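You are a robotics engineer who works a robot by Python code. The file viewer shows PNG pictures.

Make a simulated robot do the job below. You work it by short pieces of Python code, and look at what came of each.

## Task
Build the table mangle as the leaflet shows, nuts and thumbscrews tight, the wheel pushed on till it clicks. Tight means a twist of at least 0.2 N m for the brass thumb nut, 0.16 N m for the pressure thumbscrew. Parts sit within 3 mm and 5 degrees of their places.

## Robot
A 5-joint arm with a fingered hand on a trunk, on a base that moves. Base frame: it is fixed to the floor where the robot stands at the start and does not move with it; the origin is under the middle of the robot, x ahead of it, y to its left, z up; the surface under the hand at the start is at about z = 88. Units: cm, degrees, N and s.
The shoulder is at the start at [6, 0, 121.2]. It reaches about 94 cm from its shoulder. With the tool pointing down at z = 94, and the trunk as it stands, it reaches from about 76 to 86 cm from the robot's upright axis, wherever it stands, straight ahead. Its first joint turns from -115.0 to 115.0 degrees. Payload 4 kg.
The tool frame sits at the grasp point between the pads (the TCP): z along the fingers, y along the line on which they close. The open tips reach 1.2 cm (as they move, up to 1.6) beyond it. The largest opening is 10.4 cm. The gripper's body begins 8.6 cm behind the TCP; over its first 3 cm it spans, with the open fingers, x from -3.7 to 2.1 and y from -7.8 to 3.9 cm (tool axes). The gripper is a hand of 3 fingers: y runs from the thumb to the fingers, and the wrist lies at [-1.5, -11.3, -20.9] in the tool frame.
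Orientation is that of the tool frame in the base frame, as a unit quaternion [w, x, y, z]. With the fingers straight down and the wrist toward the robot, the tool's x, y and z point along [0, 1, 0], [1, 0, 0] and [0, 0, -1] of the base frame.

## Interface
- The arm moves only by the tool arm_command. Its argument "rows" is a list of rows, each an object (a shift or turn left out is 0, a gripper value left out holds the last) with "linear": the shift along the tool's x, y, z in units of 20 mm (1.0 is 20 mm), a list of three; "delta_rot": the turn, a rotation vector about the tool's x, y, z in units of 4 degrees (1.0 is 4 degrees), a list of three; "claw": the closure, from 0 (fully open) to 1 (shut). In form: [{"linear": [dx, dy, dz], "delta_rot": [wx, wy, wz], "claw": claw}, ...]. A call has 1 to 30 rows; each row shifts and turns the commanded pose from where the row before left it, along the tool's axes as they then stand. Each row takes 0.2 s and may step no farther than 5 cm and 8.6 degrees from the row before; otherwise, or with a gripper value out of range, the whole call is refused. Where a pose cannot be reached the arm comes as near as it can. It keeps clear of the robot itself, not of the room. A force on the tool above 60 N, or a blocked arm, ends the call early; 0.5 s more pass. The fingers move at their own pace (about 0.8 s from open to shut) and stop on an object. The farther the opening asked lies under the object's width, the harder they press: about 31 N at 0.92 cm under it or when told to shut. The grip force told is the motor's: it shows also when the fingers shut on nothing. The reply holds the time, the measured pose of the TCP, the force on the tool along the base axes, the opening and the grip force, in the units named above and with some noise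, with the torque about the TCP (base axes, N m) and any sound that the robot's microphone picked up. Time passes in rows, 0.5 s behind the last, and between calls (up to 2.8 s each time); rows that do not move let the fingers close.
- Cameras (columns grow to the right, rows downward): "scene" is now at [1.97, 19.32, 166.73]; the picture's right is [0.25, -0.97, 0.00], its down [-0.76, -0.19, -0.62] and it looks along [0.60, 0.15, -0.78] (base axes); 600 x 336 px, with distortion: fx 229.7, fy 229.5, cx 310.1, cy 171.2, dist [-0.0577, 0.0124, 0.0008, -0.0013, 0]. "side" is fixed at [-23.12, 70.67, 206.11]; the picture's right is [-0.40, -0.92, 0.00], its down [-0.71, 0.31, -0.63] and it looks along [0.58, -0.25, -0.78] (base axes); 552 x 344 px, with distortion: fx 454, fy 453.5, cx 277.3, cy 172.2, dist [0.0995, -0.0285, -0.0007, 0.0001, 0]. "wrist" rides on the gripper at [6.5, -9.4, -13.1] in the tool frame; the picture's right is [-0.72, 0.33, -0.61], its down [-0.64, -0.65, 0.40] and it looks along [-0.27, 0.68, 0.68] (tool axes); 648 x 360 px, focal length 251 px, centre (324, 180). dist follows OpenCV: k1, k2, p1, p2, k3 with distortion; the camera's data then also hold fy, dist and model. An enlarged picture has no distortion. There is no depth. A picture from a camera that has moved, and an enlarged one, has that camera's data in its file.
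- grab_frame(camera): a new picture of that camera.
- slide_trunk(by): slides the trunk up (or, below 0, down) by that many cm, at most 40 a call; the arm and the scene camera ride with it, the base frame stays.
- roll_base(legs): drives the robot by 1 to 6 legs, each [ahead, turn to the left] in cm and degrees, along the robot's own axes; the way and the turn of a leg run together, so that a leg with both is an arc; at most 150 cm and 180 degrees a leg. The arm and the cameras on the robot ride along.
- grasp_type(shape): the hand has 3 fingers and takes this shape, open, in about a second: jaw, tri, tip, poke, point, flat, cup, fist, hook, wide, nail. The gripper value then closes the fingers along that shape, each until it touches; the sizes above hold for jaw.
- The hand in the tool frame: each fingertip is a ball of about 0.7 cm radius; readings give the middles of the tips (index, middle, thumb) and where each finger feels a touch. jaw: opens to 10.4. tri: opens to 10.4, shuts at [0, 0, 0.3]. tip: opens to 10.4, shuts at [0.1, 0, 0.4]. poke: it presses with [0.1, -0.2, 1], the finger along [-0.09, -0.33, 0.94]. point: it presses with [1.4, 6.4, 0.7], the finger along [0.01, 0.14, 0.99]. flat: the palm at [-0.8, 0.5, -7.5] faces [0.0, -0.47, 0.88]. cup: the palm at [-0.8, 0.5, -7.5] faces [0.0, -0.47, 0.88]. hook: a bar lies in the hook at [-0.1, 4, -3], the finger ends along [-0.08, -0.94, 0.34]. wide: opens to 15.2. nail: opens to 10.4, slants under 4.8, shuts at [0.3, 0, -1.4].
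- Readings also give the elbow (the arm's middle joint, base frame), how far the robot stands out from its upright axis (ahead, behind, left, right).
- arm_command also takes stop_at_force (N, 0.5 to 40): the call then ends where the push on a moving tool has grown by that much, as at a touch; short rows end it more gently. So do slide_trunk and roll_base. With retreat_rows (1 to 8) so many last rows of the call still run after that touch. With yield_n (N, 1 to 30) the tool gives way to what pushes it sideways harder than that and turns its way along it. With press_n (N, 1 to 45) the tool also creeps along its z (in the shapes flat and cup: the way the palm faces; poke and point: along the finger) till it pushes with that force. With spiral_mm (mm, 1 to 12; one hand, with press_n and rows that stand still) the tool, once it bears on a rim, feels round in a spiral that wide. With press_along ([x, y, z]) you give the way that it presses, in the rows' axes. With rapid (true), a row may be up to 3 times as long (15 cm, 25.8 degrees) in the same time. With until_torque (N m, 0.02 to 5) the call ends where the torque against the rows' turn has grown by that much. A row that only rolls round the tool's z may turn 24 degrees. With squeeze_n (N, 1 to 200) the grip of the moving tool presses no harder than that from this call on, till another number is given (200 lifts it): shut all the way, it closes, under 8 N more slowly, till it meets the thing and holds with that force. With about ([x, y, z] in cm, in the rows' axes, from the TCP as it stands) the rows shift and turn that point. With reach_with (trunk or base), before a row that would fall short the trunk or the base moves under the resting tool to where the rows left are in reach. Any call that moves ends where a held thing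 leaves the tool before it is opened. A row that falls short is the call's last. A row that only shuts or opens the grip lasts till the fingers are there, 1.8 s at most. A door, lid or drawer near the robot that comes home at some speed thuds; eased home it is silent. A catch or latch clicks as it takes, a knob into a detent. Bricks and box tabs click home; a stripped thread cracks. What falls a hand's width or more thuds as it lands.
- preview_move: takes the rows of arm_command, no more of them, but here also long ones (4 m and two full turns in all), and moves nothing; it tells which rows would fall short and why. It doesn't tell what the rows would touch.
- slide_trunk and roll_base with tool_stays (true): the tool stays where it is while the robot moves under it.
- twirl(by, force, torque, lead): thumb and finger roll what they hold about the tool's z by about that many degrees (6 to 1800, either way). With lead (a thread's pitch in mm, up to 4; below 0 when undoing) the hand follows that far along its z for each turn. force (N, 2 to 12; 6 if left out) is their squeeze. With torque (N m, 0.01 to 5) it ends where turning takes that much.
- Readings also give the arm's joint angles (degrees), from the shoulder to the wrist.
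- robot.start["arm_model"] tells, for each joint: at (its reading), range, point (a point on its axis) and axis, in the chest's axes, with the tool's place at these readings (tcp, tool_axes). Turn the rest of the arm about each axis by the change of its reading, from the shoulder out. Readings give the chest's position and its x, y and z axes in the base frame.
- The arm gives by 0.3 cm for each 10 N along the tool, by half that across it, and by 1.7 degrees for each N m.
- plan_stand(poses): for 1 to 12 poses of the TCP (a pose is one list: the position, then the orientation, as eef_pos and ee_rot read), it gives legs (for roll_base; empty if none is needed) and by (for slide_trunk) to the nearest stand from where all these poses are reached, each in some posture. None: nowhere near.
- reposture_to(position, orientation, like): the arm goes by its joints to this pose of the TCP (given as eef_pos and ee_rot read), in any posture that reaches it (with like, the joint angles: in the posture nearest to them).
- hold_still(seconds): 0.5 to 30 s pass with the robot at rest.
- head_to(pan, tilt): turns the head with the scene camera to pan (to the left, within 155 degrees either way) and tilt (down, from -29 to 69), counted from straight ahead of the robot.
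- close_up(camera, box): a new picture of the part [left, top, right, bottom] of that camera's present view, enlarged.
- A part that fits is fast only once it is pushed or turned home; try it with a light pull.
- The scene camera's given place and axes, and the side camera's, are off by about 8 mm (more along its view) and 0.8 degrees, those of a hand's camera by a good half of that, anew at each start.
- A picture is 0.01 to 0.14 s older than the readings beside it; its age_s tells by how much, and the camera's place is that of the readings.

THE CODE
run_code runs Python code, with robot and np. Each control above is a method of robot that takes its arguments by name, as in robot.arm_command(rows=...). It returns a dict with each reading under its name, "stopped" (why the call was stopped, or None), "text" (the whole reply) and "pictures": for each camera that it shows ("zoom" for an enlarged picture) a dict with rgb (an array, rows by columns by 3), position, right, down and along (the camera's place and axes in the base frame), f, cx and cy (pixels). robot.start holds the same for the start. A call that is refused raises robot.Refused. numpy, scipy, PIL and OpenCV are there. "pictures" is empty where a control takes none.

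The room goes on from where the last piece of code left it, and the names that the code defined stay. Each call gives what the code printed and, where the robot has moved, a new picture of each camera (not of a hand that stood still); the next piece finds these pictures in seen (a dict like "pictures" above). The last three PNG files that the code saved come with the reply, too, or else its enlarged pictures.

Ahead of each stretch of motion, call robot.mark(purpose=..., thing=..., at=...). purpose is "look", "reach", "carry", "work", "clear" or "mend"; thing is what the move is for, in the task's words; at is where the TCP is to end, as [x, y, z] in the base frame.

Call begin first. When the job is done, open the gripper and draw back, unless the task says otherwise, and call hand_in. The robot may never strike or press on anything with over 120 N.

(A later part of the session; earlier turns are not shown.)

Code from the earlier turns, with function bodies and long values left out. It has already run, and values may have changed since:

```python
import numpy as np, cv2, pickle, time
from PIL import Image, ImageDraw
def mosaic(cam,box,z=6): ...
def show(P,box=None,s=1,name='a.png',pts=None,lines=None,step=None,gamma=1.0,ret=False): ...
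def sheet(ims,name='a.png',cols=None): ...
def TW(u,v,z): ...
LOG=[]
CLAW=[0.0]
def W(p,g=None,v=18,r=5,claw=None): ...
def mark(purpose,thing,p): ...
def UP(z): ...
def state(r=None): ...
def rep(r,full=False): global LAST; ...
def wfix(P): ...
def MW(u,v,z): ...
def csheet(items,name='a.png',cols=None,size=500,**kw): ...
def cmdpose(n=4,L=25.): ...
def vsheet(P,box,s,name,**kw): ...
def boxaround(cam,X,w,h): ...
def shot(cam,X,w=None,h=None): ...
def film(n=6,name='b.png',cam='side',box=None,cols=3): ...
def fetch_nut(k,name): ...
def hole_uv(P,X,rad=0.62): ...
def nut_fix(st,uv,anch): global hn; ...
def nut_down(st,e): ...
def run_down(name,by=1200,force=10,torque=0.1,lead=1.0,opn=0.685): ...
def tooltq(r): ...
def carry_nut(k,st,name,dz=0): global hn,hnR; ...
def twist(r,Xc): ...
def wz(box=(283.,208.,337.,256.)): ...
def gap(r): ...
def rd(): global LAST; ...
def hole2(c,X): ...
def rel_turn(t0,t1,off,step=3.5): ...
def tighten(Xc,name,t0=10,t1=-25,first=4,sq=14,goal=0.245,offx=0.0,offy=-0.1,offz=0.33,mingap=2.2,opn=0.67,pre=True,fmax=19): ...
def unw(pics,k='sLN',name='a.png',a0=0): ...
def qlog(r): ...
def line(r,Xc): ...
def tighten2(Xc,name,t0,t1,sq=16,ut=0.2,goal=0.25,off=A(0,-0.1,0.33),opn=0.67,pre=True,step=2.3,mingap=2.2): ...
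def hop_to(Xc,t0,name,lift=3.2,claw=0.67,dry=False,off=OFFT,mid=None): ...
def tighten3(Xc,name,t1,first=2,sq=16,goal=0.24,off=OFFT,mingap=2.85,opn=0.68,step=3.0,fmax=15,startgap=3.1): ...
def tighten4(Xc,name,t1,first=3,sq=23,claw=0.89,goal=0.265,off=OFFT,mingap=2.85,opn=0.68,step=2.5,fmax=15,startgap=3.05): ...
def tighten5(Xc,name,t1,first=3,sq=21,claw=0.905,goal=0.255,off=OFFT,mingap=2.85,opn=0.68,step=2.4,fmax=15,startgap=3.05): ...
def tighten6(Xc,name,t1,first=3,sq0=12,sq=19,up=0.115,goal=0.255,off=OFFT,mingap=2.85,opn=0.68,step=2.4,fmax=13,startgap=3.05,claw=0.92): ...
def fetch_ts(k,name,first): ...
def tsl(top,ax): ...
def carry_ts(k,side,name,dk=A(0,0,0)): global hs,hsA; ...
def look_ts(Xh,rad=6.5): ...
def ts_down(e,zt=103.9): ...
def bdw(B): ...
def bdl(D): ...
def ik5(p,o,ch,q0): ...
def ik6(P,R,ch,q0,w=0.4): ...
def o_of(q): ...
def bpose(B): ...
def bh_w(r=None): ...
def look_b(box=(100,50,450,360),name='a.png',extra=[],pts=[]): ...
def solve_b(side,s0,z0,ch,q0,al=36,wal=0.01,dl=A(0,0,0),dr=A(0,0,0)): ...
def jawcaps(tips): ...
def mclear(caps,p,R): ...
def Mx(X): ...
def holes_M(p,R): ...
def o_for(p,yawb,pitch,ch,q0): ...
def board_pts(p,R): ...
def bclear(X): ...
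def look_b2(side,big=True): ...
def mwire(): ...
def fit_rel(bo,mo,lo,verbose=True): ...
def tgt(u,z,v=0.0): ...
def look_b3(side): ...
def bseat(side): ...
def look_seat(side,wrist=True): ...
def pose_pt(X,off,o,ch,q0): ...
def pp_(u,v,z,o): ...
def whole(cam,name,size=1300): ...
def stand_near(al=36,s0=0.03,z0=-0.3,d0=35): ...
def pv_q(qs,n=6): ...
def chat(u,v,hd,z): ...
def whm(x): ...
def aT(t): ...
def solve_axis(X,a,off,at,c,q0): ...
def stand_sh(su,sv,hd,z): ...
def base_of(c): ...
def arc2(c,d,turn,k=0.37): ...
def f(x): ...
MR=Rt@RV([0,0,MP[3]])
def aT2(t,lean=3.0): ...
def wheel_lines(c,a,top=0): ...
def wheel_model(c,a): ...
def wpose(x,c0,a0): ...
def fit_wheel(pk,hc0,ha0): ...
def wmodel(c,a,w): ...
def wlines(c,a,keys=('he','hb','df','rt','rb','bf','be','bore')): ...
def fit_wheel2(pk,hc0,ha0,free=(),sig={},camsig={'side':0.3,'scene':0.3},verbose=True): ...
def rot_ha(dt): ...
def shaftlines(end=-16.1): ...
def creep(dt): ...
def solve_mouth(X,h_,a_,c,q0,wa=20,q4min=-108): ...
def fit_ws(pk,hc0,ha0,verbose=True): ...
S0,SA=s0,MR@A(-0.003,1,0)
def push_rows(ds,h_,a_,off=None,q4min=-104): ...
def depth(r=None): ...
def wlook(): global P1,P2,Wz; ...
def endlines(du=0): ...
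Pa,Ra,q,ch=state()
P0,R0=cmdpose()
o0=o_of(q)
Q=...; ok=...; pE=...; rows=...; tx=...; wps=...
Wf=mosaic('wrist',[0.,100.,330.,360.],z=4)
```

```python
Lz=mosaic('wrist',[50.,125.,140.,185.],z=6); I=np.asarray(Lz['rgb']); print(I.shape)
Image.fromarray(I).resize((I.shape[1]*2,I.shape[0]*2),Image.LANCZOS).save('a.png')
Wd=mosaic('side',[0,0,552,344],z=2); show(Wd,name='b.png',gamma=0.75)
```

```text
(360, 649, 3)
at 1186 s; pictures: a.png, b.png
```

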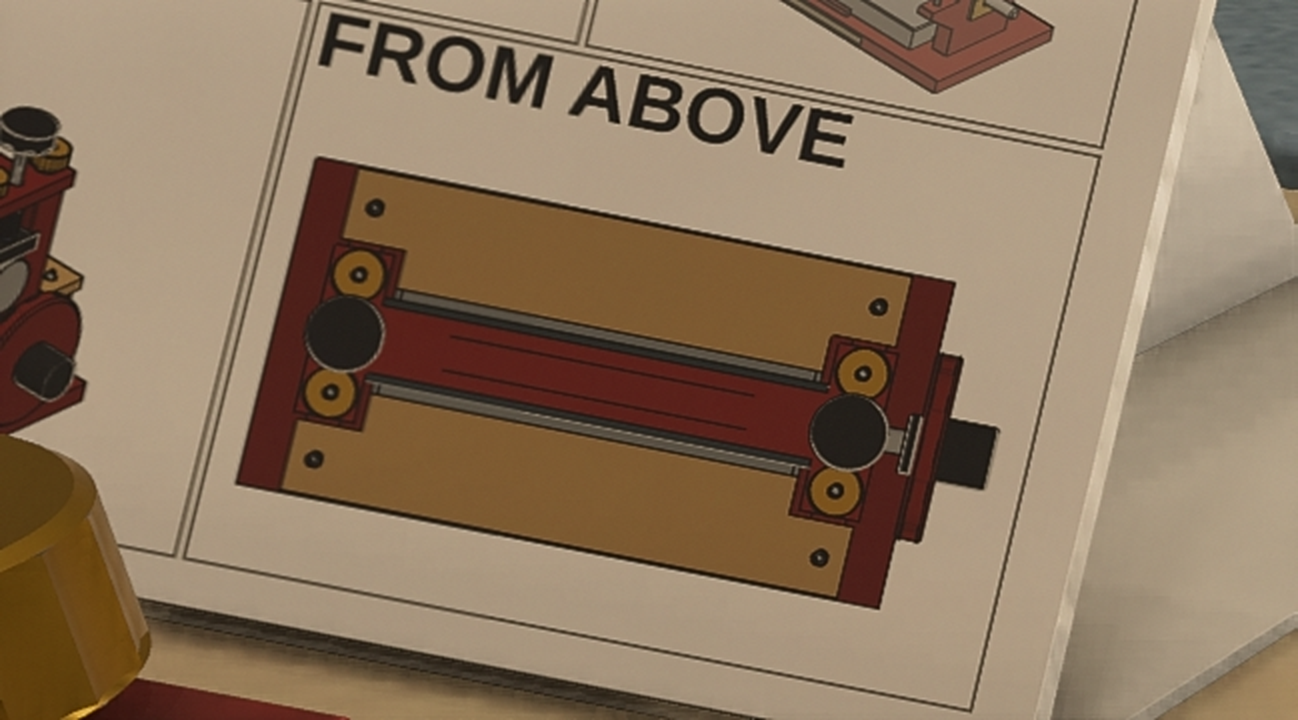

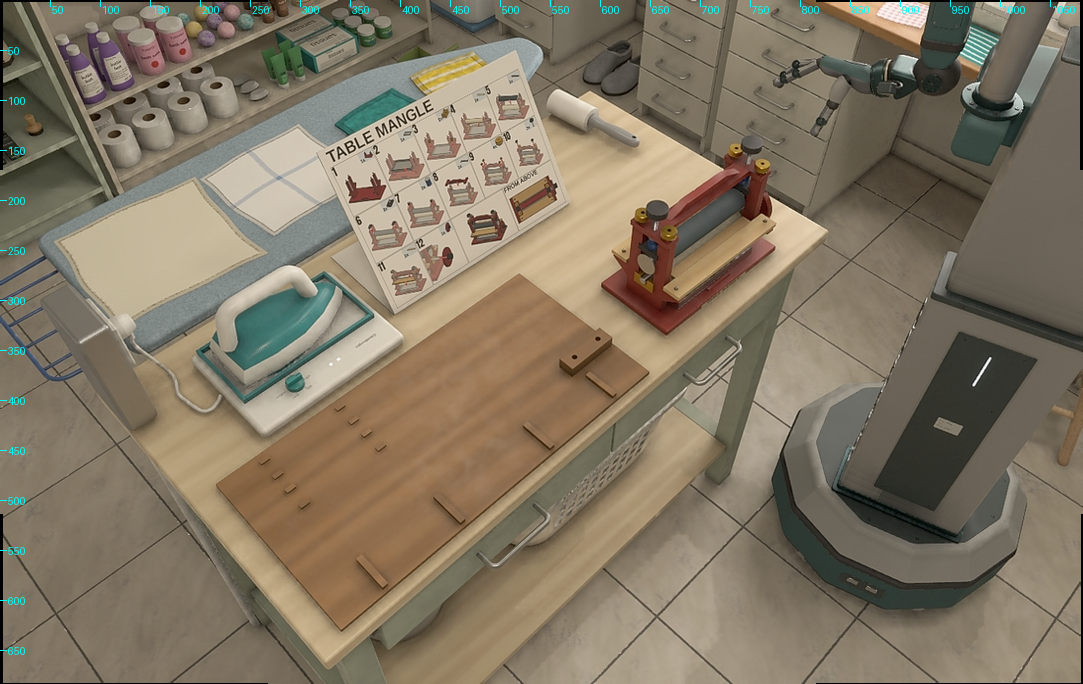

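```python
src=np.float32([[375,208],[879,307],[819,558],[314,459]]); dst=np.float32([[6,11.8],[6,-11.8],[-6,-11.8],[-6,11.8]])
H=cv2.getPerspectiveTransform(src,dst)
for n,p in dict(hubend1=(999,428),hubend2=(984,489),discout1=(962,357),discout2=(920,542),discin1=(941,353),discin2=(897,539),boss1=(912,415),boss2=(899,472)).items():
    print(n,cv2.perspectiveTransform(np.float32([[p]]),H)[0,0].round(2))
import os,glob
print(len(glob.glob('/workdir/pics/*')),sorted(glob.glob('/workdir/pics/*'))[:5],glob.glob('/workdir/runs/*'),len(glob.glob('/workdir/runs/*/*')),sorted(glob.glob('/workdir/runs/*/*'))[:8])
I0=np.asarray(robot.start['pictures']['side']['rgb']); I1=np.asarray(robot.grab_frame(camera='side')['pictures']['side']['rgb'])
sheet([Image.fromarray(i[120:230,85:215]).resize((780,660),Image.BICUBIC) for i in (I0,I1)],'a.png')
P2=shot('scene',MW(0,-16,95),70,60); csheet([(P2,MW(0,-15,95),6)],'b.png',size=900,gamma=0.7,lines=wlines(MW(0,-18.45,94.5),MR[:,1],('he','hb','df','bf')))
```

```text
hubend1 [  1.54 -18.46]
hubend2 [ -1.38 -18.44]
discout1 [  4.46 -16.05]
discout2 [ -4.37 -16.14]
discin1 [  4.45 -15.07]
discin2 [ -4.44 -15.08]
boss1 [  1.36 -14.43]
boss2 [ -1.36 -14.46]
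0 [] ['/workdir/runs/start0'] 10 ['/workdir/runs/start0/a.png', '/workdir/runs/start0/b.png', '/workdir/runs/start0/c.png', '/workdir/runs/start0/d.png', '/workdir/runs/start0/leaf.png', '/workdir/runs/start0/leaf2.png', '/workdir/runs/start0/now.json', '/workdir/runs/start0/parts.png']
at 1186 s; pictures: a.png, b.png
```

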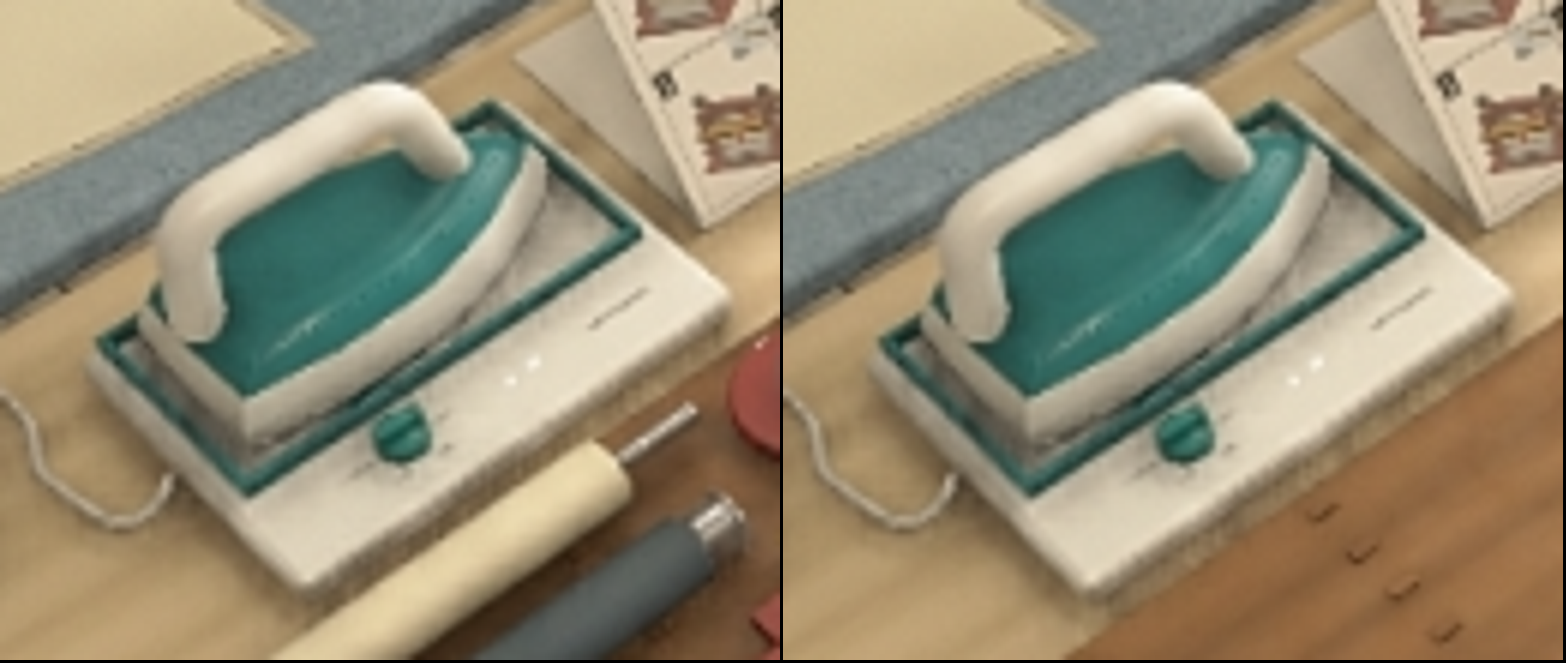

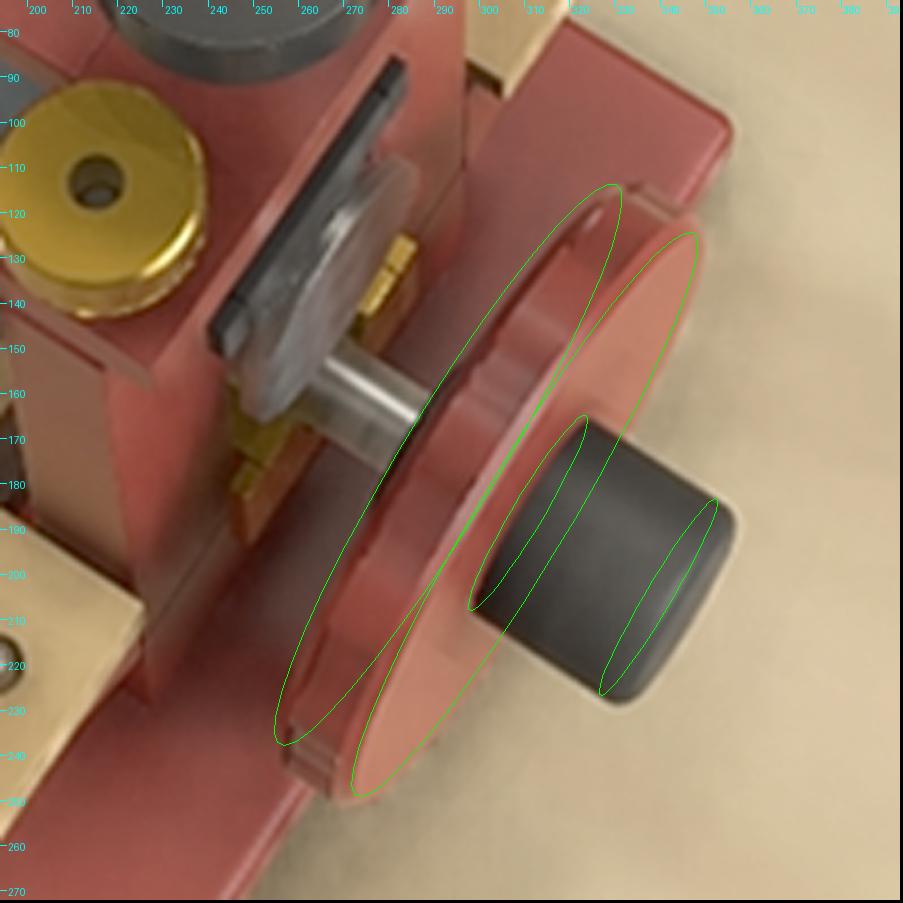

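Request:
hand_in()

```text
Handed in.
```

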